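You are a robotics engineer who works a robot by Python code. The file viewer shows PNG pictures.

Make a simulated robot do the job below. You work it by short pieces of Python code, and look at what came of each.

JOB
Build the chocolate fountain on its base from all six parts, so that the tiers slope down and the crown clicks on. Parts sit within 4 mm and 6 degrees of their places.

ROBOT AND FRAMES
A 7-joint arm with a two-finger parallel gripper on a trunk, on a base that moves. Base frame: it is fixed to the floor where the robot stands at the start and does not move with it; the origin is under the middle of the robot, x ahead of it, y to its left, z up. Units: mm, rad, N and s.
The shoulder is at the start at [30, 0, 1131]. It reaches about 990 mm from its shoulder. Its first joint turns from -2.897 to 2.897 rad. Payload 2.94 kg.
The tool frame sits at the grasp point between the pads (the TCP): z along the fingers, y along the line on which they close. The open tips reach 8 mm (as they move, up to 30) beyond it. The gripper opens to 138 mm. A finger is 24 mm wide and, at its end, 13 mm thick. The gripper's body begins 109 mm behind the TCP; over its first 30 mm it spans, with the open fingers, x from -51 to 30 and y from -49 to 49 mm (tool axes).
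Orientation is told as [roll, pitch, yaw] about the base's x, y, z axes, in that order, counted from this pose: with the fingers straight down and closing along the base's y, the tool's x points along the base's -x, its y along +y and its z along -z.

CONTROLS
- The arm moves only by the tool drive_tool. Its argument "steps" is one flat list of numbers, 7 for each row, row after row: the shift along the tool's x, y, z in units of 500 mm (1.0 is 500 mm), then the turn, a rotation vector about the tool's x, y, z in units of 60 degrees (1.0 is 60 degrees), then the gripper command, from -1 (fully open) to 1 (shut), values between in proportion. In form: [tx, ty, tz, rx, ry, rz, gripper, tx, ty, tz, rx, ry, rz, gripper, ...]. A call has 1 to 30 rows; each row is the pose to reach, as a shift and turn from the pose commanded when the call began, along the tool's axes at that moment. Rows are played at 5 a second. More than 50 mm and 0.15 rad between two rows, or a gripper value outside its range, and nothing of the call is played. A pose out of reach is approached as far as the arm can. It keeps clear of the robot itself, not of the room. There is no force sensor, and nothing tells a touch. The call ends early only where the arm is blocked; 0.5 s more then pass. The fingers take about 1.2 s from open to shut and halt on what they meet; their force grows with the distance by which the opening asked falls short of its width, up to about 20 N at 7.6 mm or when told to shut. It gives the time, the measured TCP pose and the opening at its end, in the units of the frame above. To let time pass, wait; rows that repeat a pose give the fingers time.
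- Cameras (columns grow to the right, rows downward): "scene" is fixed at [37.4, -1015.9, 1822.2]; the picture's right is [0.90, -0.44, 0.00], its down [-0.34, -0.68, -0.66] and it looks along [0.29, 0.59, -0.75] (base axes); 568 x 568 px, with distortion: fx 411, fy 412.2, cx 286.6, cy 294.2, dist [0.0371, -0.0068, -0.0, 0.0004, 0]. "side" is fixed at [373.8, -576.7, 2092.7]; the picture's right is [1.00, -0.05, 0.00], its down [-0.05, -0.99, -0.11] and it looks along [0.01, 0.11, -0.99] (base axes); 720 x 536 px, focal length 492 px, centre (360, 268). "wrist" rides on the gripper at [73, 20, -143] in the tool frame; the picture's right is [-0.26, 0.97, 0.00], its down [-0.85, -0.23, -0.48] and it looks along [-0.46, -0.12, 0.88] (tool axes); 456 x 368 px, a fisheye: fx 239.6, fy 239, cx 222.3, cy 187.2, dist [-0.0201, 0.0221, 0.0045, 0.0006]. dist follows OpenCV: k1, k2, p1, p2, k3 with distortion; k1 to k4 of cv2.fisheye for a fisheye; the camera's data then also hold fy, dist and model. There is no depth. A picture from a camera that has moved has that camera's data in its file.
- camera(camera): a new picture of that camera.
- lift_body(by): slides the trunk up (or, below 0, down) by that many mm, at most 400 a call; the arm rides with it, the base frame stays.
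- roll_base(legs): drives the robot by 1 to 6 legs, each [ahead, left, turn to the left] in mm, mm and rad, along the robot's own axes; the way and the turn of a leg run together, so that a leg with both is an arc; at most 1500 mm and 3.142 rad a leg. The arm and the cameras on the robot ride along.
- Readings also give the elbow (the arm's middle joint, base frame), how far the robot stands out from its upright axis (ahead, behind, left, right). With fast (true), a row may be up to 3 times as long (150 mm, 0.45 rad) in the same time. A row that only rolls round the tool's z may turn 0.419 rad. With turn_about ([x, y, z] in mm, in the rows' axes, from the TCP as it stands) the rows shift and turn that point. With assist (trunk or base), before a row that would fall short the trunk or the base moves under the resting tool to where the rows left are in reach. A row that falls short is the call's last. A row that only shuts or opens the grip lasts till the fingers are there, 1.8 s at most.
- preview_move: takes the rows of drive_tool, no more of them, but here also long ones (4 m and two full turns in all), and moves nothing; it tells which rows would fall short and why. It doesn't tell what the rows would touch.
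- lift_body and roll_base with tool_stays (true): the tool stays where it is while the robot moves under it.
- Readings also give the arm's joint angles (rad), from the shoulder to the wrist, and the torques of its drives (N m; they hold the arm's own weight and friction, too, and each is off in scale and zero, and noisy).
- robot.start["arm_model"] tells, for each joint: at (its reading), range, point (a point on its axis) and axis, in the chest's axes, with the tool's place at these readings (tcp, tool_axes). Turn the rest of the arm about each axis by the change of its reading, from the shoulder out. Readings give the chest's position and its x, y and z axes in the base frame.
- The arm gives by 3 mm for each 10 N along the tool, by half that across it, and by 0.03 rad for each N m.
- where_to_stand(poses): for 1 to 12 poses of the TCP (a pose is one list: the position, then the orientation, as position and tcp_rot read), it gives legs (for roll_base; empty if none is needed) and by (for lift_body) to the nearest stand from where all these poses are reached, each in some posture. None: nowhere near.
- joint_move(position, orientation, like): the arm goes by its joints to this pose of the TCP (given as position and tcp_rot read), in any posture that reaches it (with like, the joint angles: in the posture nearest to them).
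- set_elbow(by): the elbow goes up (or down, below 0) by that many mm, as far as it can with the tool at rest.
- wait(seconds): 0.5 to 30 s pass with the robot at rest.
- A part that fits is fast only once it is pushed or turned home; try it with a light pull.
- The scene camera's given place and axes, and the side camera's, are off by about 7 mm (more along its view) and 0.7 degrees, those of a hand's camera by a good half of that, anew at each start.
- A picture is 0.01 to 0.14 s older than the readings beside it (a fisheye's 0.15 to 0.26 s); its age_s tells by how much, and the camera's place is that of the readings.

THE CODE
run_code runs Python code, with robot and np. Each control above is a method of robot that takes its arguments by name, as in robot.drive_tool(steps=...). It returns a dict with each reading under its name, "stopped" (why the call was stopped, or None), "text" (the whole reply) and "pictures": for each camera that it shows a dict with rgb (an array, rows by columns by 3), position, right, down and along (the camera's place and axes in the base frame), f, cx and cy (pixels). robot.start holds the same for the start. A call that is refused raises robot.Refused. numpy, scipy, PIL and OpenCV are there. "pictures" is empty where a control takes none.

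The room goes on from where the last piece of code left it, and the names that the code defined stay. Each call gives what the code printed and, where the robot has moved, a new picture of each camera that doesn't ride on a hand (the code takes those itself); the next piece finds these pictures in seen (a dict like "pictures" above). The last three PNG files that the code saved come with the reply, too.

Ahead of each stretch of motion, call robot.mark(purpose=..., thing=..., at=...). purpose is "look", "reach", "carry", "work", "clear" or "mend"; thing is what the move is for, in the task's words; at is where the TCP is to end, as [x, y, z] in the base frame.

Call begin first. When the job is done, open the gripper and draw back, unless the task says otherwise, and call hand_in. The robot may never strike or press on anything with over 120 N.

Request:
begin()

```text
The code runs in /workdir/runs/start0.
clock: 0.0
position: [-142.5, -407.9, 1186.9]
tcp_rot: [0.0, 0.001, 0.001]
opening: 138.1
joint angles: [2.058, 0.161, 0.101, 1.571, -0.016, 1.41, -1.955]
joint torques: [-0.38, -17.95, 0.08, -11.49, 0.0, -0.01, 0.05]
elbow: [-10.1, -81.5, 1481.0]
trunk travel left (down, up): [-351.0, 102.0]
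robot x, y, heading: [-0.4, 2.5, -0.002]
stands out: [283.0, 283.0, 283.0, 501.0]
chest position: [0.7, -0.2, 1131.0]
chest axes: [[1.0, 0.0, 0.0], [0.0, 1.0, 0.0], [0.0, 0.0, 1.0]]
at 0 s; pictures: scene, side
```

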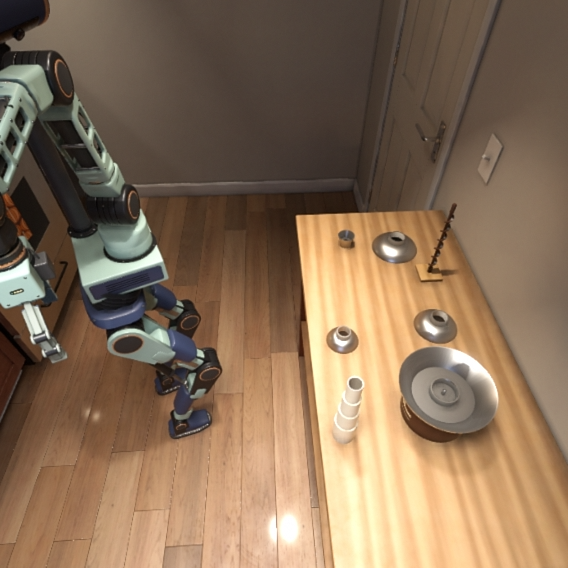

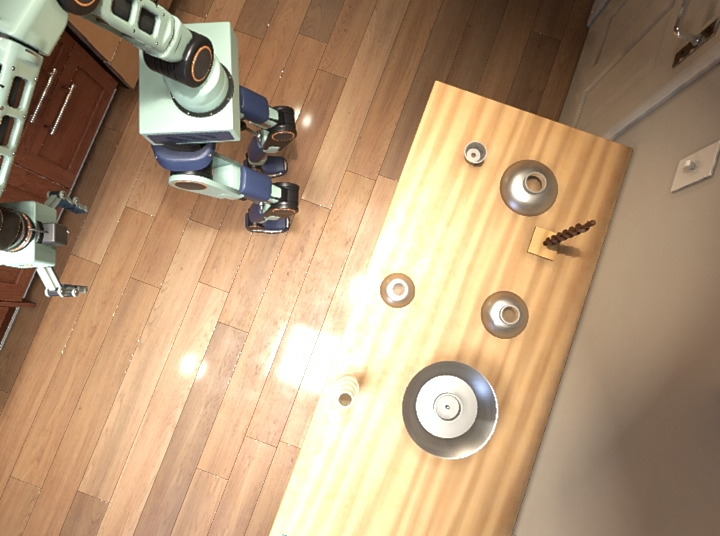

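```python
import cv2, json
from PIL import Image
print(robot.start.keys())
for k,v in robot.start.items():
    if k!='pictures': print(k, v)
P0=robot.start['pictures']
for k,v in P0.items():
    print(k,{a:b for a,b in v.items() if a!='rgb'}, v['rgb'].shape)
def crop(rgb,x0,y0,x1,y1,s,name):
    im=Image.fromarray(rgb[y0:y1,x0:x1]).resize(((x1-x0)*s,(y1-y0)*s),Image.LANCZOS)
    im.save(name)
crop(P0['scene']['rgb'],300,190,520,460,4,'a.png')
crop(P0['side']['rgb'],310,120,620,470,3,'b.png')
```

```text
dict_keys(['stopped', 'text', 'clock', 'position', 'tcp_rot', 'opening', 'joint angles', 'joint torques', 'elbow', 'trunk travel left (down, up)', 'robot x, y, heading', 'stands out', 'chest position', 'chest axes', 'pictures', 'arm_model'])
stopped None
text clock: 0.0
position: [-142.5, -407.9, 1186.9]
tcp_rot: [0.0, 0.001, 0.001]
opening: 138.1
joint angles: [2.058, 0.161, 0.101, 1.571, -0.016, 1.41, -1.955]
joint torques: [-0.38, -17.95, 0.08, -11.49, 0.0, -0.01, 0.05]
elbow: [-10.1, -81.5, 1481.0]
trunk travel left (down, up): [-351.0, 102.0]
robot x, y, heading: [-0.4, 2.5, -0.002]
stands out: [283.0, 283.0, 283.0, 501.0]
chest position: [0.7, -0.2, 1131.0]
chest axes: [[1.0, 0.0, 0.0], [0.0, 1.0, 0.0], [0.0, 0.0, 1.0]]
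clock 0.0
position [-142.5, -407.9, 1186.9]
tcp_rot [0.0, 0.001, 0.001]
opening 138.1
joint angles [2.058, 0.161, 0.101, 1.571, -0.016, 1.41, -1.955]
joint torques [-0.38, -17.95, 0.08, -11.49, 0.0, -0.01, 0.05]
elbow [-10.1, -81.5, 1481.0]
trunk travel left (down, up) [-351.0, 102.0]
robot x, y, heading [-0.4, 2.5, -0.002]
stands out [283.0, 283.0, 283.0, 501.0]
chest position [0.7, -0.2, 1131.0]
chest axes [[1.0, 0.0, 0.0], [0.0, 1.0, 0.0], [0.0, 0.0, 1.0]]
arm_model {'at': [2.05687, 0.16092, 0.10123, 1.57062, -0.01641, 1.41092, -1.95442], 'range': [[-2.86234, 2.86234], [-1.46608, 2.05949], [-2.56563, 2.56563], [0.03491, 2.56563], [-2.86234, 2.86234], [-2.00713, 2.00713], [-3.00197, 3.00197]], 'point': [[30.0, 0.0, -140.0], [30.0, 0.0, 0.0], [21.9, -15.3, 106.6], [-9.6, -82.3, 349.9], [-53.5, -189.7, 365.8], [-141.5, -407.6, 328.0], [-141.5, -407.6, 258.0]], 'axis': [[0.0, 0.0, -1.0], [0.8841, -0.4672, 0.0], [-0.0748, -0.1416, 0.9871], [0.9262, -0.3766, 0.0162], [-0.3695, -0.9155, -0.1592], [0.9273, -0.3742, 0.0001], [0.0, -0.0001, -1.0]], 'slides': [False, False, False, False, False, False, False], 'tcp': [-141.4, -407.6, 56.0], 'tool_axes': [[-1.0, 0.0, 0.0], [0.0, 1.0, -0.0001], [0.0, -0.0001, -1.0]]}
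scene {'position': array([   37.4, -1015.9,  1822.2]), 'right': array([ 0.8959, -0.4443,  0.    ]), 'down': array([-0.3351, -0.6757, -0.6565]), 'along': array([ 0.2917,  0.5882, -0.7543]), 'f': 411.0, 'cx': 286.6, 'cy': 294.2, 'fy': 412.2, 'dist': array([ 0.0371, -0.0068, -0.    ,  0.0004,  0.    ]), 'model': 'radial', 'age_s': 0.091} (568, 568, 3)
wrist {'position': array([-213.4, -389.5, 1328.7]), 'right': array([ 0.2615,  0.9652, -0.    ]), 'down': array([ 0.8493, -0.2301,  0.4751]), 'along': array([ 0.4586, -0.1243, -0.8799]), 'f': 239.6, 'cx': 222.3, 'cy': 187.2, 'fy': 239.0, 'dist': array([-0.0201,  0.0221,  0.0045,  0.0006]), 'model': 'fisheye', 'age_s': 0.195} (368, 456, 3)
side {'position': array([ 373.8, -576.7, 2092.7]), 'right': array([ 0.9986, -0.0523,  0.    ]), 'down': array([-0.052 , -0.9923, -0.1124]), 'along': array([ 0.0059,  0.1122, -0.9937]), 'f': 491.7, 'cx': 360.0, 'cy': 268.0, 'age_s': 0.067} (536, 720, 3)
at 0 s; pictures: a.png, b.png
```

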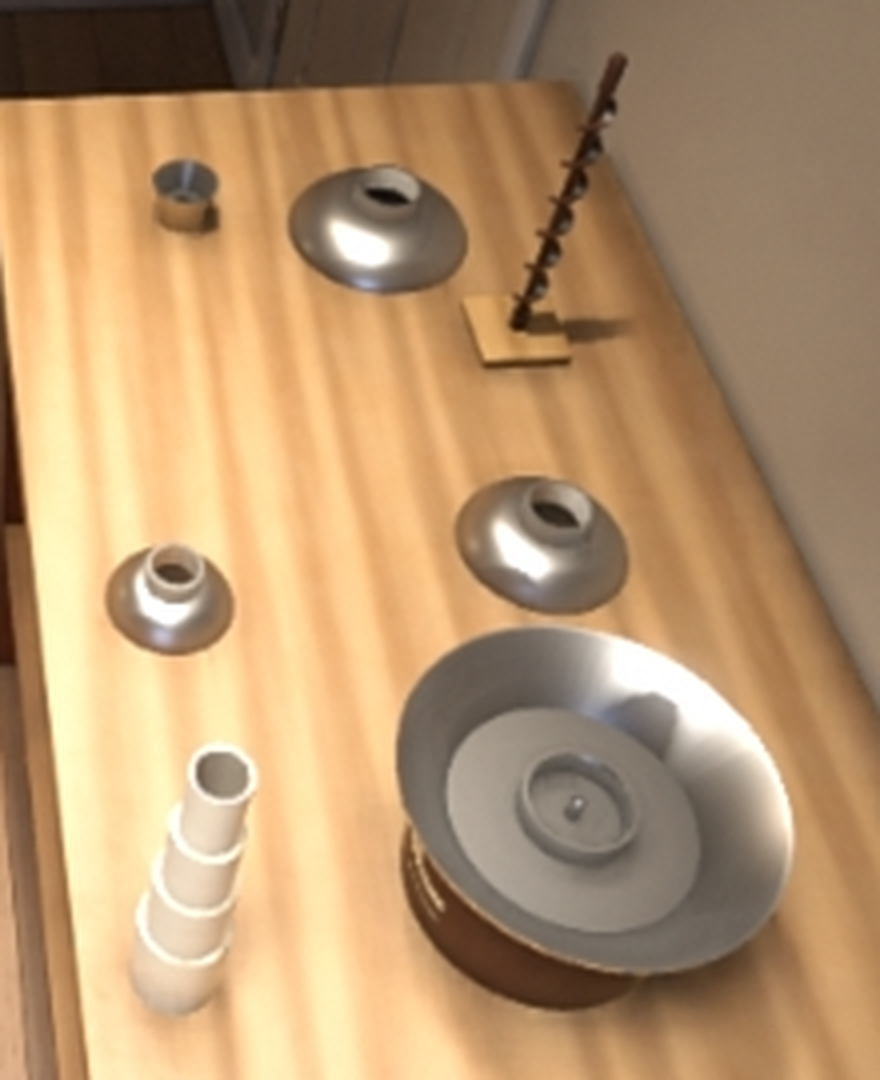

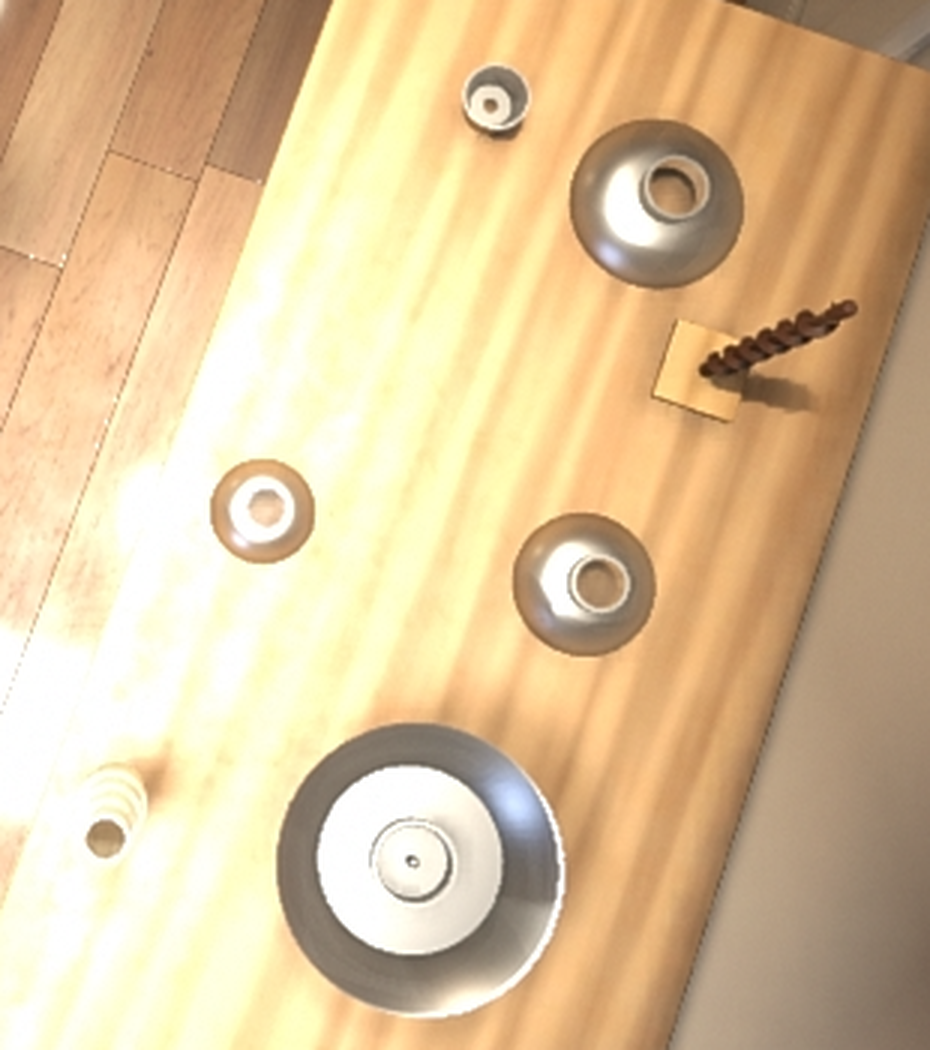

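```python
def crop(rgb,x0,y0,x1,y1,s,name=None,grid=0,gamma=1):
    a=rgb[y0:y1,x0:x1]
    if gamma!=1: a=(255*(a/255.)**gamma).astype(np.uint8)
    im=cv2.resize(a,None,fx=s,fy=s,interpolation=cv2.INTER_CUBIC)
    if grid:
        for x in range((x0//grid+1)*grid,x1,grid):
            X=int((x-x0+0.5)*s); cv2.line(im,(X,0),(X,8),(255,0,0),1); cv2.putText(im,str(x),(X-12,20),0,0.4,(255,0,0),1)
        for y in range((y0//grid+1)*grid,y1,grid):
            Y=int((y-y0+0.5)*s); cv2.line(im,(0,Y),(8,Y),(255,0,0),1); cv2.putText(im,str(y),(10,Y+4),0,0.4,(255,0,0),1)
    if name: Image.fromarray(im).save(name)
    return im
def montage(ims,name,cols=2):
    h=max(i.shape[0] for i in ims); w=max(i.shape[1] for i in ims)
    rows=(len(ims)+cols-1)//cols
    M=np.zeros((rows*h,cols*w,3),np.uint8)
    for k,i in enumerate(ims):
        M[(k//cols)*h:(k//cols)*h+i.shape[0],(k%cols)*w:(k%cols)*w+i.shape[1]]=i
    Image.fromarray(M).save(name)
S=P0['scene']['rgb'];D=P0['side']['rgb']
montage([crop(S,326,220,366,260,13,grid=10),crop(D,455,134,495,174,13,grid=10),crop(S,424,370,464,410,13,grid=10),crop(D,428,387,468,427,13,grid=10)],'a.png')
montage([crop(S,405,195,475,290,9,grid=10),crop(S,315,365,385,455,9,grid=10)],'b.png')
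Image.fromarray(P0['wrist']['rgb']).resize((912,736)).save('c.png')
```

```text
at 0 s; pictures: a.png, b.png, c.png
```

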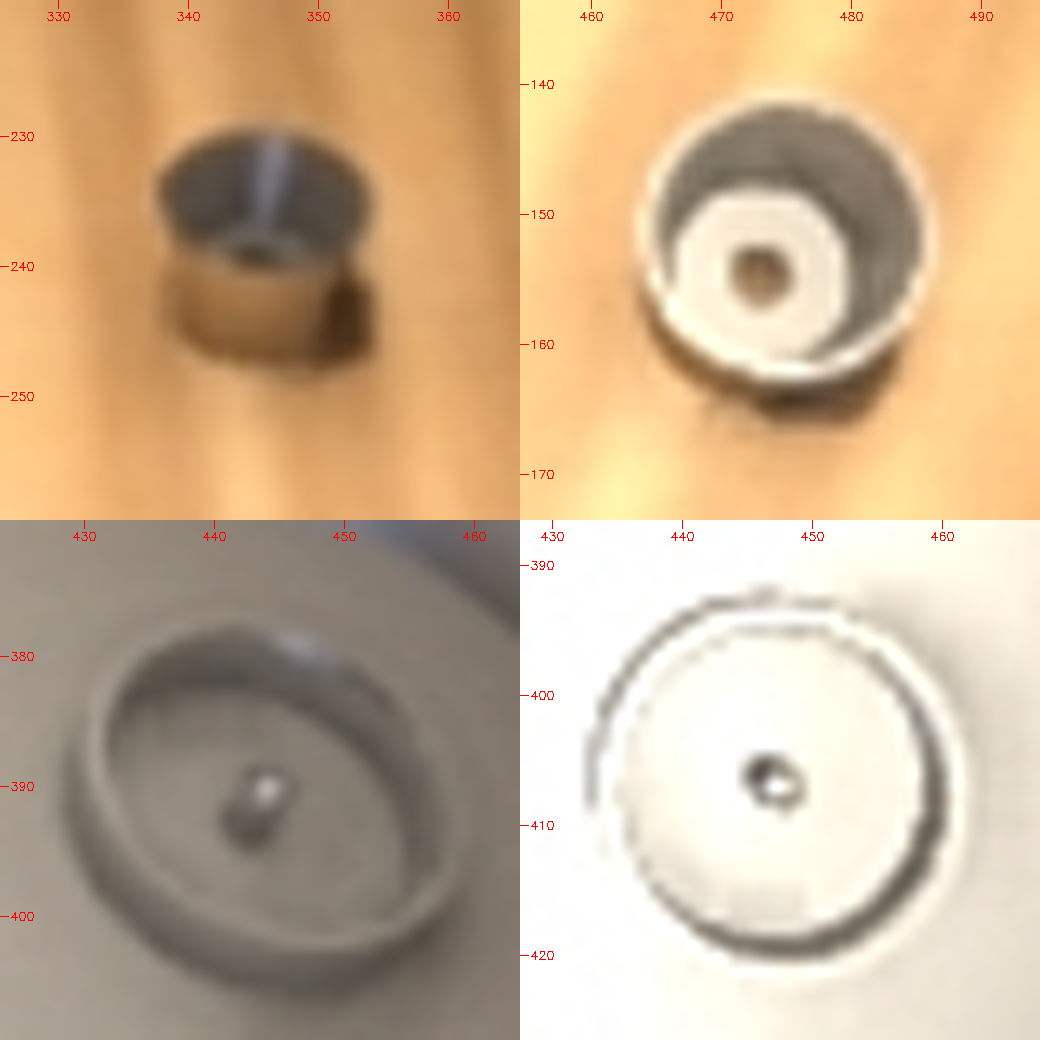

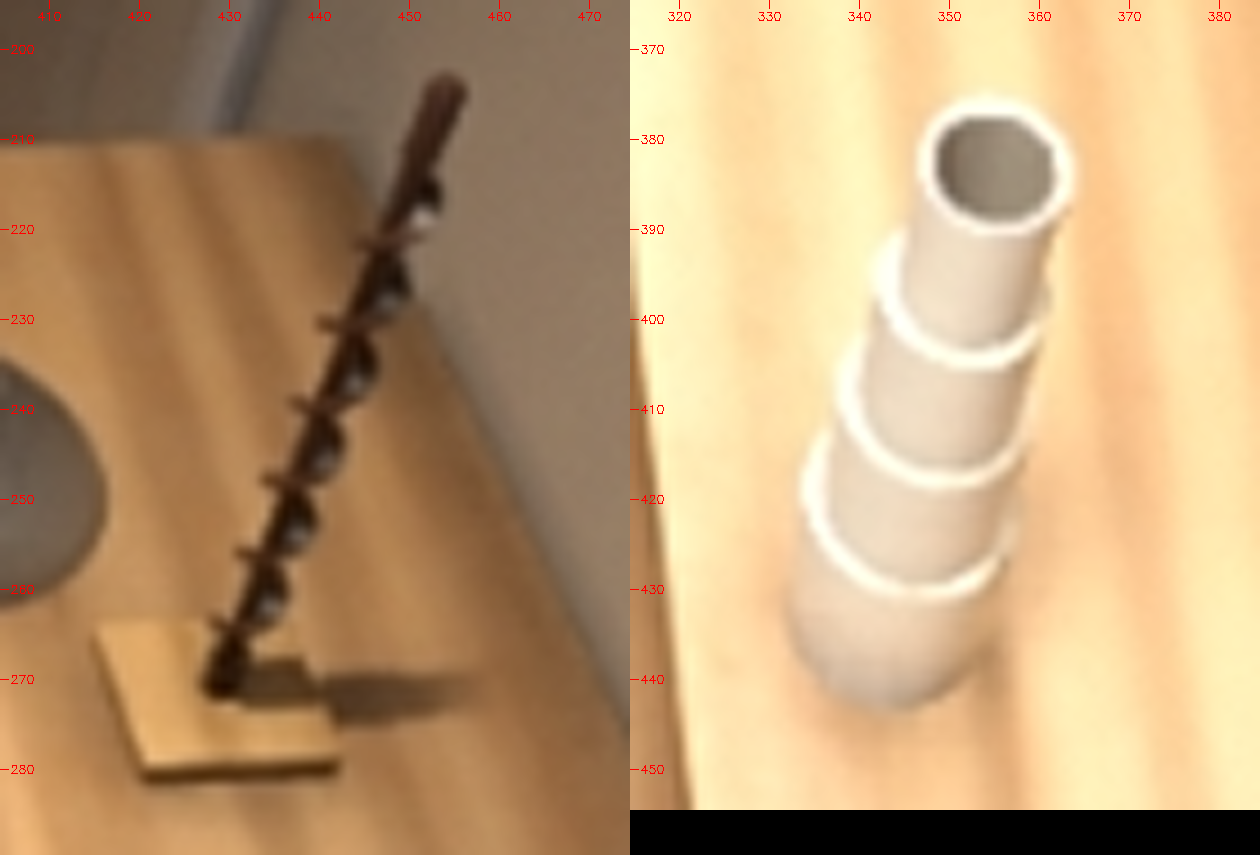

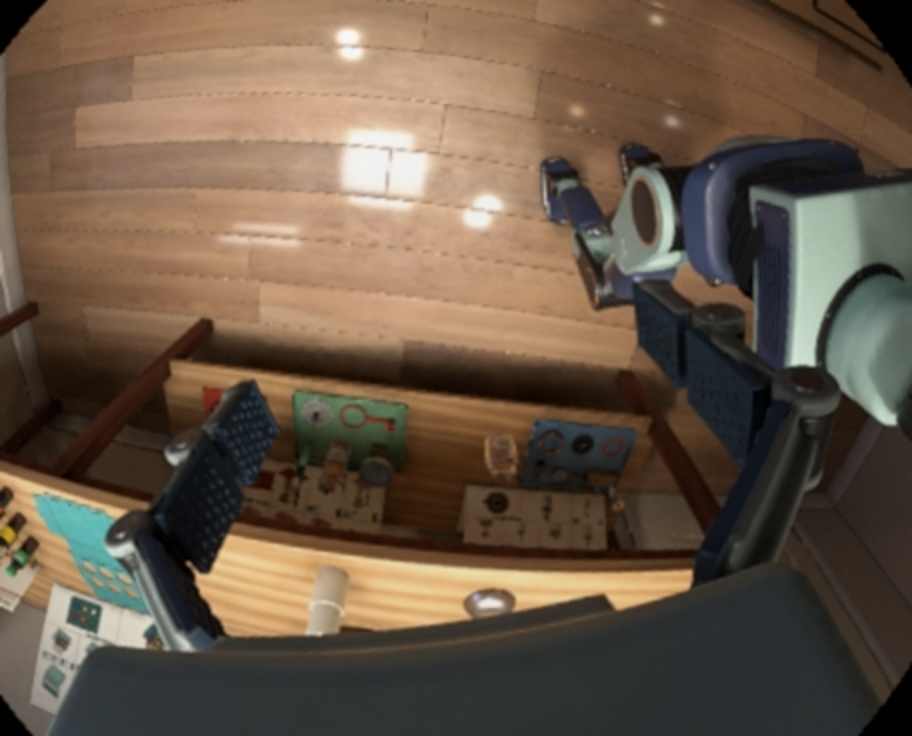

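```python
from scipy.spatial.transform import Rotation as Rot
from scipy.optimize import least_squares
class Cam:
    def __init__(s,p):
        s.pos=np.array(p['position'],float)
        R=np.array([p['right'],p['down'],p['along']],float)
        u,_,vt=np.linalg.svd(R); s.R=u@vt
        s.fx=p['f']; s.fy=p.get('fy',p['f']); s.cx=p['cx']; s.cy=p['cy']
        s.model=p.get('model','pin'); s.d=np.array(p.get('dist',np.zeros(5)),float)
        s.rgb=p.get('rgb')
    def copy(s):
        import copy; return copy.copy(s)
    def projc(s,C):
        if s.model=='fisheye':
            r=np.hypot(C[:,0],C[:,1])+1e-12; th=np.arctan2(r,C[:,2]); k=s.d
            td=th*(1+k[0]*th**2+k[1]*th**4+k[2]*th**6+k[3]*th**8)
            x=C[:,0]/r*td; y=C[:,1]/r*td
        else:
            x=C[:,0]/C[:,2]; y=C[:,1]/C[:,2]; k1,k2,p1,p2,k3=s.d
            r2=x*x+y*y; f=1+k1*r2+k2*r2**2+k3*r2**3
            x,y=x*f+2*p1*x*y+p2*(r2+2*x*x), y*f+p1*(r2+2*y*y)+2*p2*x*y
        return np.c_[s.fx*x+s.cx,s.fy*y+s.cy]
    def proj(s,X):
        X=np.array(X,float); one=X.ndim==1
        u=s.projc((np.atleast_2d(X)-s.pos)@s.R.T)
        return u[0] if one else u
    def rays(s,uv):
        uv=np.atleast_2d(np.array(uv,float))
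        K=np.array([[s.fx,0,s.cx],[0,s.fy,s.cy],[0,0,1]])
        if s.model=='fisheye':
            x=(uv[:,0]-s.cx)/s.fx; y=(uv[:,1]-s.cy)/s.fy; td=np.hypot(x,y)+1e-12; th=td.copy(); k=s.d
            for _ in range(30): th=td/(1+k[0]*th**2+k[1]*th**4+k[2]*th**6+k[3]*th**8)
            C=np.c_[x/td*np.sin(th),y/td*np.sin(th),np.cos(th)]
        else:
            n=cv2.undistortPoints(uv.reshape(-1,1,2),K,s.d).reshape(-1,2); C=np.c_[n,np.ones(len(n))]
            C/=np.linalg.norm(C,axis=1)[:,None]
        return C@s.R
    def ray(s,uv): return s.rays(uv)[0]
    def atz(s,uv,z):
        d=s.rays(uv); X=s.pos+d*((z-s.pos[2])/d[:,2])[:,None]
        return X[0] if np.array(uv).ndim==1 else X
def tri(obs):
    A=np.zeros((3,3));b=np.zeros(3)
    for c,uv in obs:
        d=c.ray(uv);M=np.eye(3)-np.outer(d,d);A+=M;b+=M@c.pos
    X=np.linalg.solve(A,b)
    return X,[np.round(c.proj(X)-uv,1) for c,uv in obs]
np.set_printoptions(precision=2,suppress=True,linewidth=150)
cs=Cam(P0['scene']);cd=Cam(P0['side']);cw0=Cam(P0['wrist'])
pts={'pin top':((444.3,390),(447.5,407)),'crown rim':((345.8,234.7),(475,152)),'col top':((355.2,383.2),(344.6,398.8)),'auger top':((454.2,204.3),(592.5,222.3)),
'table corner L':((296,215),(436,81)),'table corner R':((441.5,210),(633,148)),'small collar':((343.5,331.3),(398.5,289)),'mid collar':((439.3,316),(509.7,314.3)),'big collar':((397.3,236),(535,182.3)),
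'stand c1':((420.6,280),(527.8,252)),'stand c2':((442.2,279),(553,260.2))}
for k,(a,b) in pts.items(): print(k,*tri([(cs,a),(cd,b)]))
montage([crop(S,368,222,424,270,10,grid=10),crop(D,495,155,565,222,8,grid=10),crop(S,408,300,464,348,10,grid=10),crop(D,475,283,535,345,8,grid=10)],'a.png')
montage([crop(S,320,315,366,360,11,grid=10),crop(D,375,267,421,313,11,grid=10,gamma=2),crop(D,322,365,368,411,11,grid=10,gamma=3),crop(D,522,208,602,268,7,grid=10)],'b.png')
montage([crop(S,392,340,505,450,6,grid=10),crop(D,395,352,508,465,6,grid=10)],'c.png')
```

```text
pin top [ 557.61 -770.    974.69] [array([0.2, 0. ]), array([-0.2, -0.1])]
crown rim [ 675.87 -172.5   926.01] [array([0.6, 0.1]), array([-0.7, -0.4])]
col top [ 334.64 -720.8  1103.13] [array([0.8, 0.1]), array([-0.7, -0.5])]
auger top [ 838.51 -404.03 1147.03] [array([-0.1,  0. ]), array([0.1, 0.1])]
table corner L [599.79  35.5  887.06] [array([0.8, 0.1]), array([-0.9, -0.6])]
table corner R [1092.67 -167.88  879.68] [array([0.2, 0. ]), array([-0.2, -0.1])]
small collar [ 468.59 -497.92  915.96] [array([0.8, 0.1]), array([-0.7, -0.5])]
mid collar [ 728.89 -572.85  921.64] [array([0.3, 0. ]), array([-0.3, -0.2])]
big collar [ 813.98 -259.82  934.87] [array([0., 0.]), array([-0., -0.])]
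stand c1 [ 795.68 -421.74  889.97] [array([0.6, 0. ]), array([-0.6, -0.4])]
stand c2 [ 857.64 -446.1   888.46] [array([0.1, 0. ]), array([-0.1, -0.1])]
at 0 s; pictures: a.png, b.png, c.png
```

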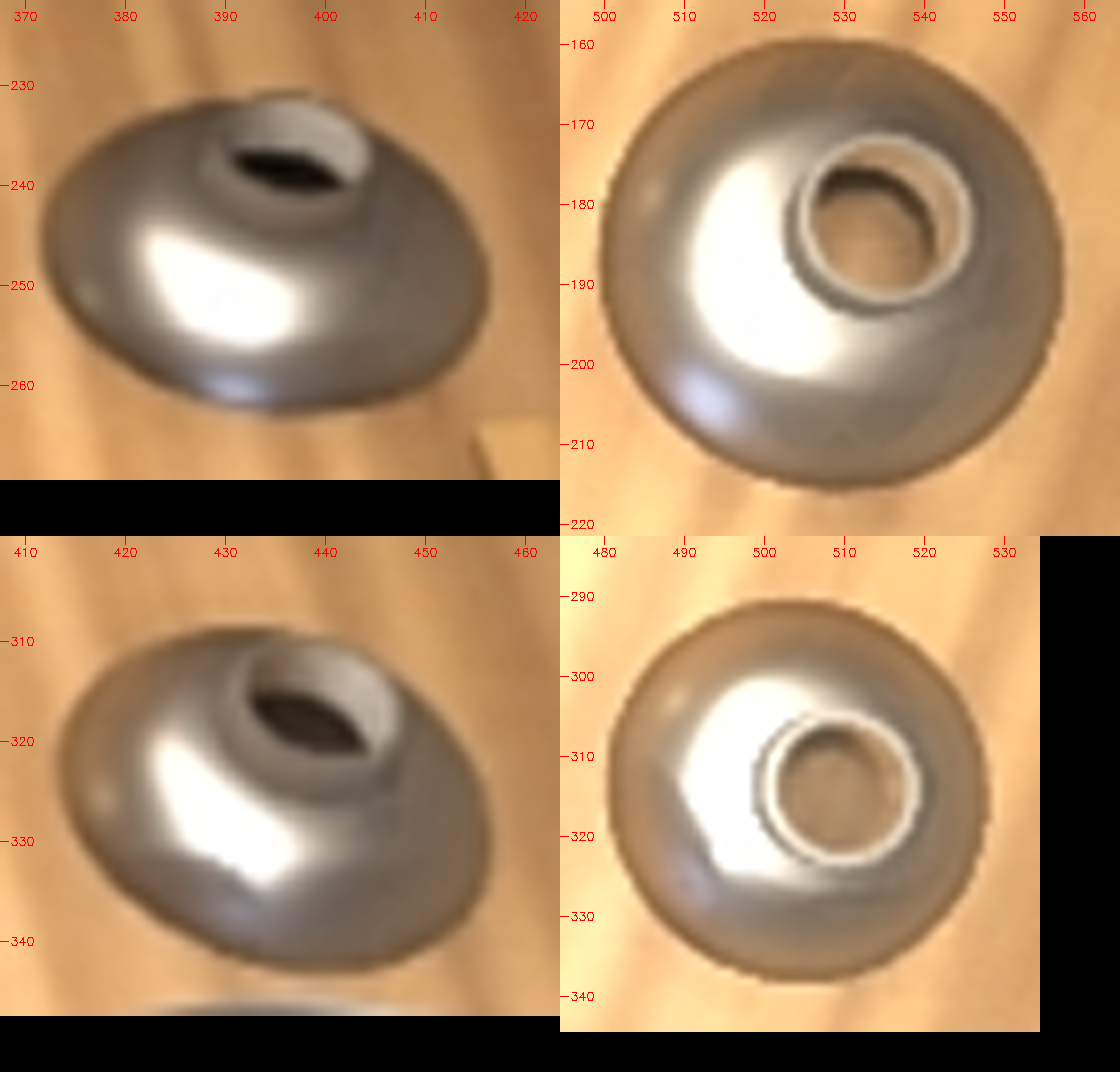

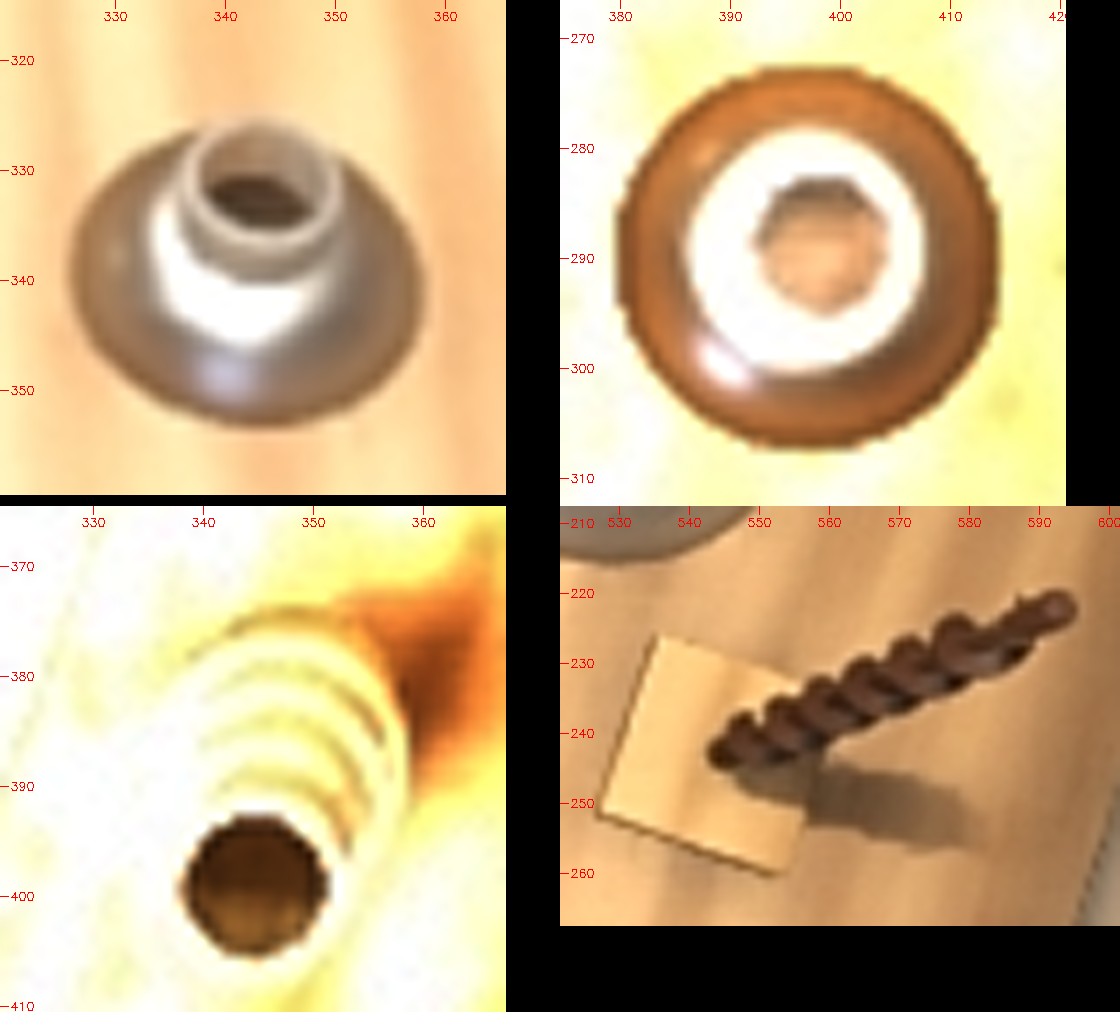

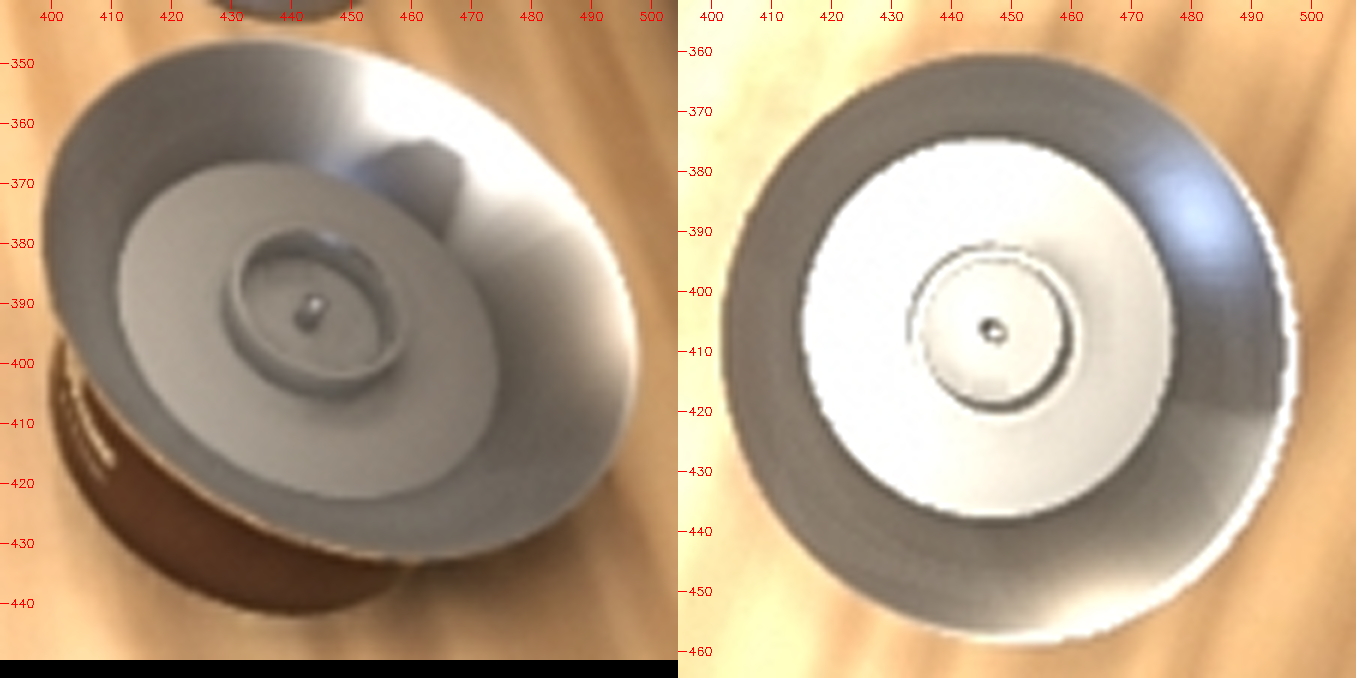

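```python
from scipy.ndimage import map_coordinates, gaussian_filter1d
def circ(c,r,ang,ax=None):
    ang=np.radians(ang); c=np.array(c,float)
    if ax is None: e1=np.array([1.,0,0]);e2=np.array([0,1.,0])
    else:
        ax=np.array(ax,float)/np.linalg.norm(ax); e1=np.array([1.,0,0])-ax*ax[0]; e1/=np.linalg.norm(e1); e2=np.cross(ax,e1)
    return c+r*(np.cos(ang)[:,None]*e1+np.sin(ang)[:,None]*e2)
def curve_edges(img,U,N,w=1.5,pol=0,minG=4):
    t=np.arange(-w-1,w+1.01,0.1); out=[]
    img=img.astype(float)
    for u,n in zip(U,N):
        P=u+t[:,None]*n
        if P.min()<1 or P[:,0].max()>img.shape[1]-2 or P[:,1].max()>img.shape[0]-2: continue
        prof=np.stack([map_coordinates(img[int(P[:,1].min())-1:int(P[:,1].max())+3,int(P[:,0].min())-1:int(P[:,0].max())+3,k],[P[:,1]-int(P[:,1].min())+1,P[:,0]-int(P[:,0].min())+1],order=1,mode='nearest') for k in range(3)],1)
        g=gaussian_filter1d(prof,4,axis=0,order=1,mode='nearest')*10
        m=np.linalg.norm(g,axis=1)/1.73 if pol==0 else pol*g.mean(1)
        mm=m[10:-10]; i=np.argmax(mm)
        if i==0 or i==len(mm)-1 or mm[i]<minG: continue
        a,b,c=mm[i-1:i+2]; dt=0.5*(a-c)/(a-2*b+c-1e-9)
        out.append(u+(t[10+i]+0.1*dt)*n)
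    return np.array(out).reshape(-1,2)
def edges(cam,c,r,ang,w=1.5,pol=0,ax=None,minG=4):
    ang=np.array(ang,float)
    U=cam.proj(circ(c,r,ang,ax)); T=cam.proj(circ(c,r,ang+0.5,ax))-U; T/=np.linalg.norm(T,axis=1)[:,None]
    N=np.c_[T[:,1],-T[:,0]]; O=cam.proj(circ(c,r+0.5,ang,ax))-U; N*=np.sign((N*O).sum(1))[:,None]
    return curve_edges(cam.rgb,U,N,w,pol,minG)
AA=np.arange(0,360,3.)
def cres(cam,c,r,pts,ax=None):
    U=cam.proj(circ(c,r,AA,ax)); T=np.roll(U,-1,0)-np.roll(U,1,0); T/=np.linalg.norm(T,axis=1)[:,None]
    i=np.argmin(((pts[:,None]-U[None])**2).sum(2),1)
    return (pts-U[i])[:,0]*T[i,1]-(pts-U[i])[:,1]*T[i,0]
def overlay(cam,box,s,circles=(),points=(),gamma=1,grid=10,lines=()):
    x0,y0,x1,y1=box; im=crop(cam.rgb,x0,y0,x1,y1,s,grid=grid,gamma=gamma).copy()
    f=lambda u:((np.array(u)-[x0,y0]+0.5)*s-0.5)
    for cc in circles:
        U=f(cam.proj(circ(cc[0],cc[1],np.arange(0,360,6.),cc[2] if len(cc)>2 else None)))
        for u in U: cv2.circle(im,tuple(np.round(u).astype(int).tolist()),1,(0,255,0),-1)
    for L in lines:
        U=f(cam.proj(np.linspace(L[0],L[1],30)))
        for u in U: cv2.circle(im,tuple(np.round(u).astype(int).tolist()),1,(0,255,255),-1)
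    for pp in points:
        for u in f(np.atleast_2d(pp)): cv2.circle(im,tuple(np.round(u).astype(int).tolist()),1,(255,0,255),-1)
    return im
def fitc(cam_angs,c,r,w=1.5,pol=0,it=4,fixz=False):
    p=np.r_[c,r].astype(float); z0=p[2]
    for k in range(it):
        E=[(cam,edges(cam,p[:3],p[3],a,w,pol)) for cam,a in cam_angs]
        f=lambda p:np.concatenate([cres(cam,p[:3],p[3],e) for cam,e in E if len(e)]+[[(p[2]-z0)*(100 if fixz else 0.001)]])
        s=least_squares(f,p,loss='soft_l1',f_scale=0.3,diff_step=1e-5); p=s.x
    return p,np.std(s.fun),E
FULL=np.arange(0,360,6.)
def near(cam,c,h=80,step=5): 
    a=np.degrees(np.arctan2(cam.pos[1]-c[1],cam.pos[0]-c[0])); return a+np.arange(-h,h+1,step)
res={}
for nm,c,r,pol in [('basin rim',(558,-770,1008),106,0),('basin floor',(558,-770,962),72,-1),('col in',(334.6,-720.8,1103),14,1),('col out',(334.6,-720.8,1103),17.5,-1),
   ('big rim',(814,-260,884),71,0),('mid rim',(729,-573,884),58,0),('small rim',(468.6,-498,884),43,0),('crown rim',(676,-172.5,926),26,0),('ring in',(557.6,-770,976),29,1),('ring out',(557.6,-770,976),33,-1)]:
    a=near(cs,c,120) if 'rim' in nm and nm not in('basin rim','crown rim') else FULL
    p,sd,E=fitc([(cs,a),(cd,FULL)],c,r,2 if r>40 else 1.2,pol); res[nm]=p
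    print(nm,p,round(sd,2),[len(e) for _,e in E])
C=[(p[:3],p[3]) for p in res.values()]
Image.fromarray(overlay(cs,(315,220,505,450),5,C)).save('a.png')
Image.fromarray(overlay(cd,(320,135,570,465),4,C)).save('b.png')
```

```text
basin rim [ 558.43 -771.11  993.86  104.86] 0.81 [57, 60]
basin floor [ 557.07 -770.2   960.33   69.18] 0.23 [56, 60]
col in [ 332.94 -720.05 1103.73   12.88] 0.45 [60, 27]
col out [ 333.58 -719.12 1102.86   17.09] 0.26 [60, 10]
big rim [ 816.17 -257.12  881.24   73.83] 0.3 [49, 60]
mid rim [ 729.98 -572.23  874.27   59.34] 0.26 [49, 60]
small rim [ 469.21 -497.78  873.82   43.76] 0.61 [49, 60]
crown rim [ 675.13 -172.79  925.91   26.87] 0.4 [58, 47]
ring in [ 557.31 -770.23  978.37   28.15] 0.34 [50, 60]
ring out [ 557.72 -771.02  977.95   31.78] 0.41 [32, 47]
at 0 s; pictures: a.png, b.png
```

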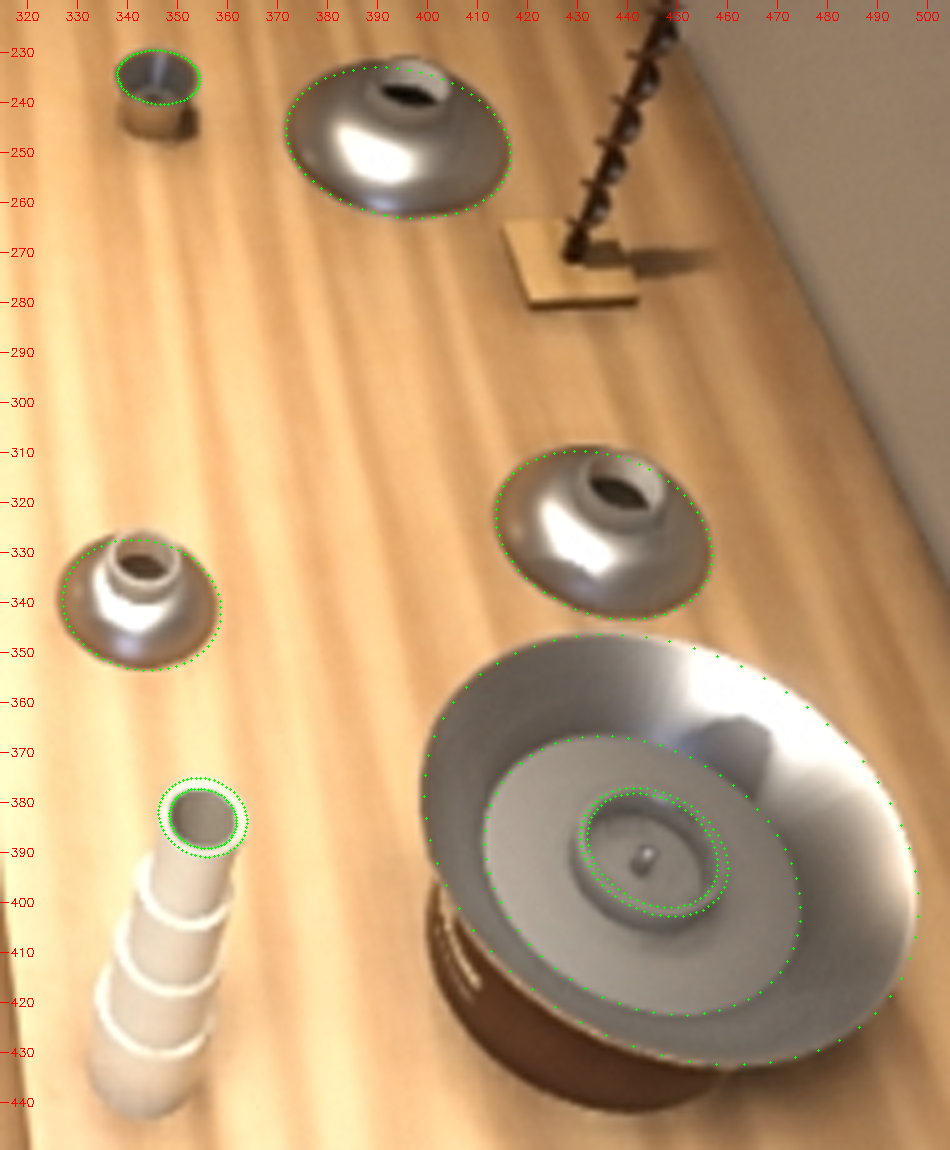

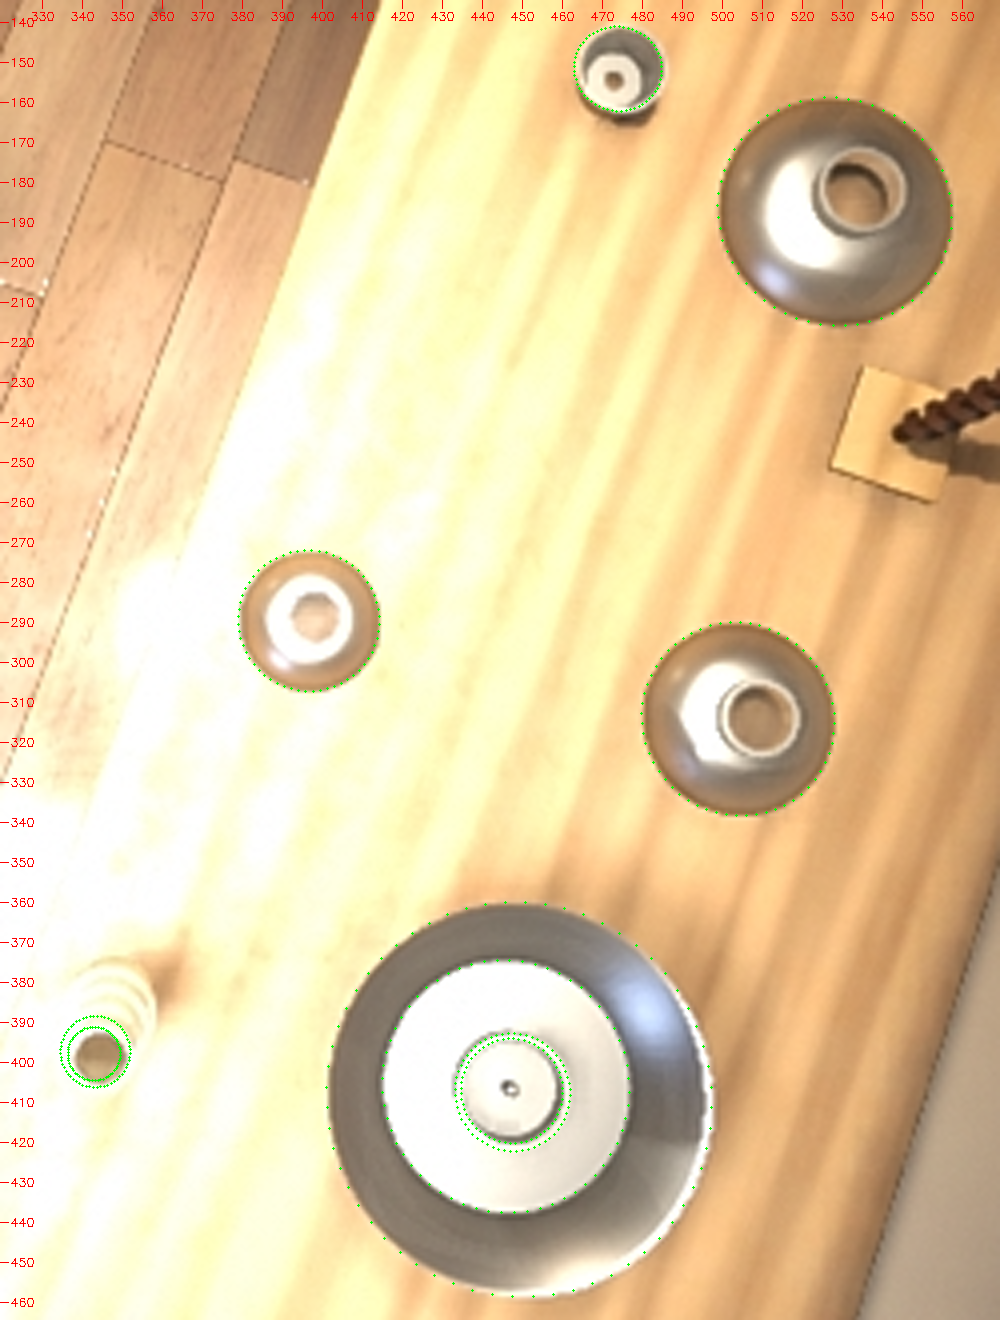

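```python
montage([crop(S,0,225,90,375,6,grid=20),crop(D,0,175,110,315,6,grid=20)],'a.png')
# ---- general bundle adjustment
def adj(cam,d):
    c=cam.copy(); c.pos=cam.pos+d[:3]; c.R=cam.R@Rot.from_rotvec(d[3:]).as_matrix().T; return c
M=dict(tz=879.,bx=557.4,by=-770.2,bfh=81,bfr=69.2,brh=115,brr=104.9,bgh=98,bgi=28.2,bgo=32,bpr=80,pinh=95,
 cx=334.6,cy=-720.8,ch=224,cri=13,cr4=17,cr3=20.5,cr2=24,cr1=27.5,ch1=56,ch2=110,ch3=164,
 t1x=815,t1y=-258,t1r=73.8,t1h=55,t1i=25.5,t1o=28.5,t2x=729.5,t2y=-572.5,t2r=59.3,t2h=45,t2i=22,t2o=25,t3x=469,t3y=-498,t3r=43.7,t3h=38,t3i=18.5,t3o=21.5,
 kx=675.5,ky=-172.6,kh=46,kr=26.8,kfh=18,kfr=17.5,khr=6.5,kbr=21,ax=838,ay=-404,ah=268)
FE={
'bfloor':lambda m:((m['bx'],m['by'],m['tz']+m['bfh']),m['bfr']),
'brim':lambda m:((m['bx'],m['by'],m['tz']+m['brh']),m['brr']),
'bgi':lambda m:((m['bx'],m['by'],m['tz']+m['bgh']),m['bgi']),
'bgo':lambda m:((m['bx'],m['by'],m['tz']+m['bgh']),m['bgo']),
'bfoot':lambda m:((m['bx'],m['by'],m['tz']),m['bpr']),
'cin':lambda m:((m['cx'],m['cy'],m['tz']+m['ch']),m['cri']),
'cout':lambda m:((m['cx'],m['cy'],m['tz']+m['ch']),m['cr4']),
'c3':lambda m:((m['cx'],m['cy'],m['tz']+m['ch3']),m['cr3']),
'c2':lambda m:((m['cx'],m['cy'],m['tz']+m['ch2']),m['cr2']),
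'c1':lambda m:((m['cx'],m['cy'],m['tz']+m['ch1']),m['cr1']),
'c3i':lambda m:((m['cx'],m['cy'],m['tz']+m['ch3']),m['cr4']),
'c2i':lambda m:((m['cx'],m['cy'],m['tz']+m['ch2']),m['cr3']),
'c1i':lambda m:((m['cx'],m['cy'],m['tz']+m['ch1']),m['cr2']),
'c0':lambda m:((m['cx'],m['cy'],m['tz']),m['cr1']),
'krim':lambda m:((m['kx'],m['ky'],m['tz']+m['kh']),m['kr']),
'kfloor':lambda m:((m['kx'],m['ky'],m['tz']+m['kfh']),m['kfr']),
'khole':lambda m:((m['kx'],m['ky'],m['tz']+m['kfh']),m['khr']),
'kfoot':lambda m:((m['kx'],m['ky'],m['tz']),m['kbr']),
}
for t in ('t1','t2','t3'):
    FE[t+'rim']=lambda m,t=t:((m[t+'x'],m[t+'y'],m['tz']+0.5),m[t+'r'])
    FE[t+'i']=lambda m,t=t:((m[t+'x'],m[t+'y'],m['tz']+m[t+'h']),m[t+'i'])
    FE[t+'o']=lambda m,t=t:((m[t+'x'],m[t+'y'],m['tz']+m[t+'h']),m[t+'o'])
C=[f(M) for f in FE.values()]
Image.fromarray(overlay(cs,(315,220,505,450),5,C)).save('b.png')
Image.fromarray(overlay(cd,(320,135,570,465),4,C)).save('c.png')
print(tri([(cs,(429,271)),(cd,(544.5,243))]))
```

```text
(array([ 839.57, -403.13,  892.64]), [array([-0.1, -0. ]), array([0.1, 0.1])])
at 0 s; pictures: a.png, b.png, c.png
```

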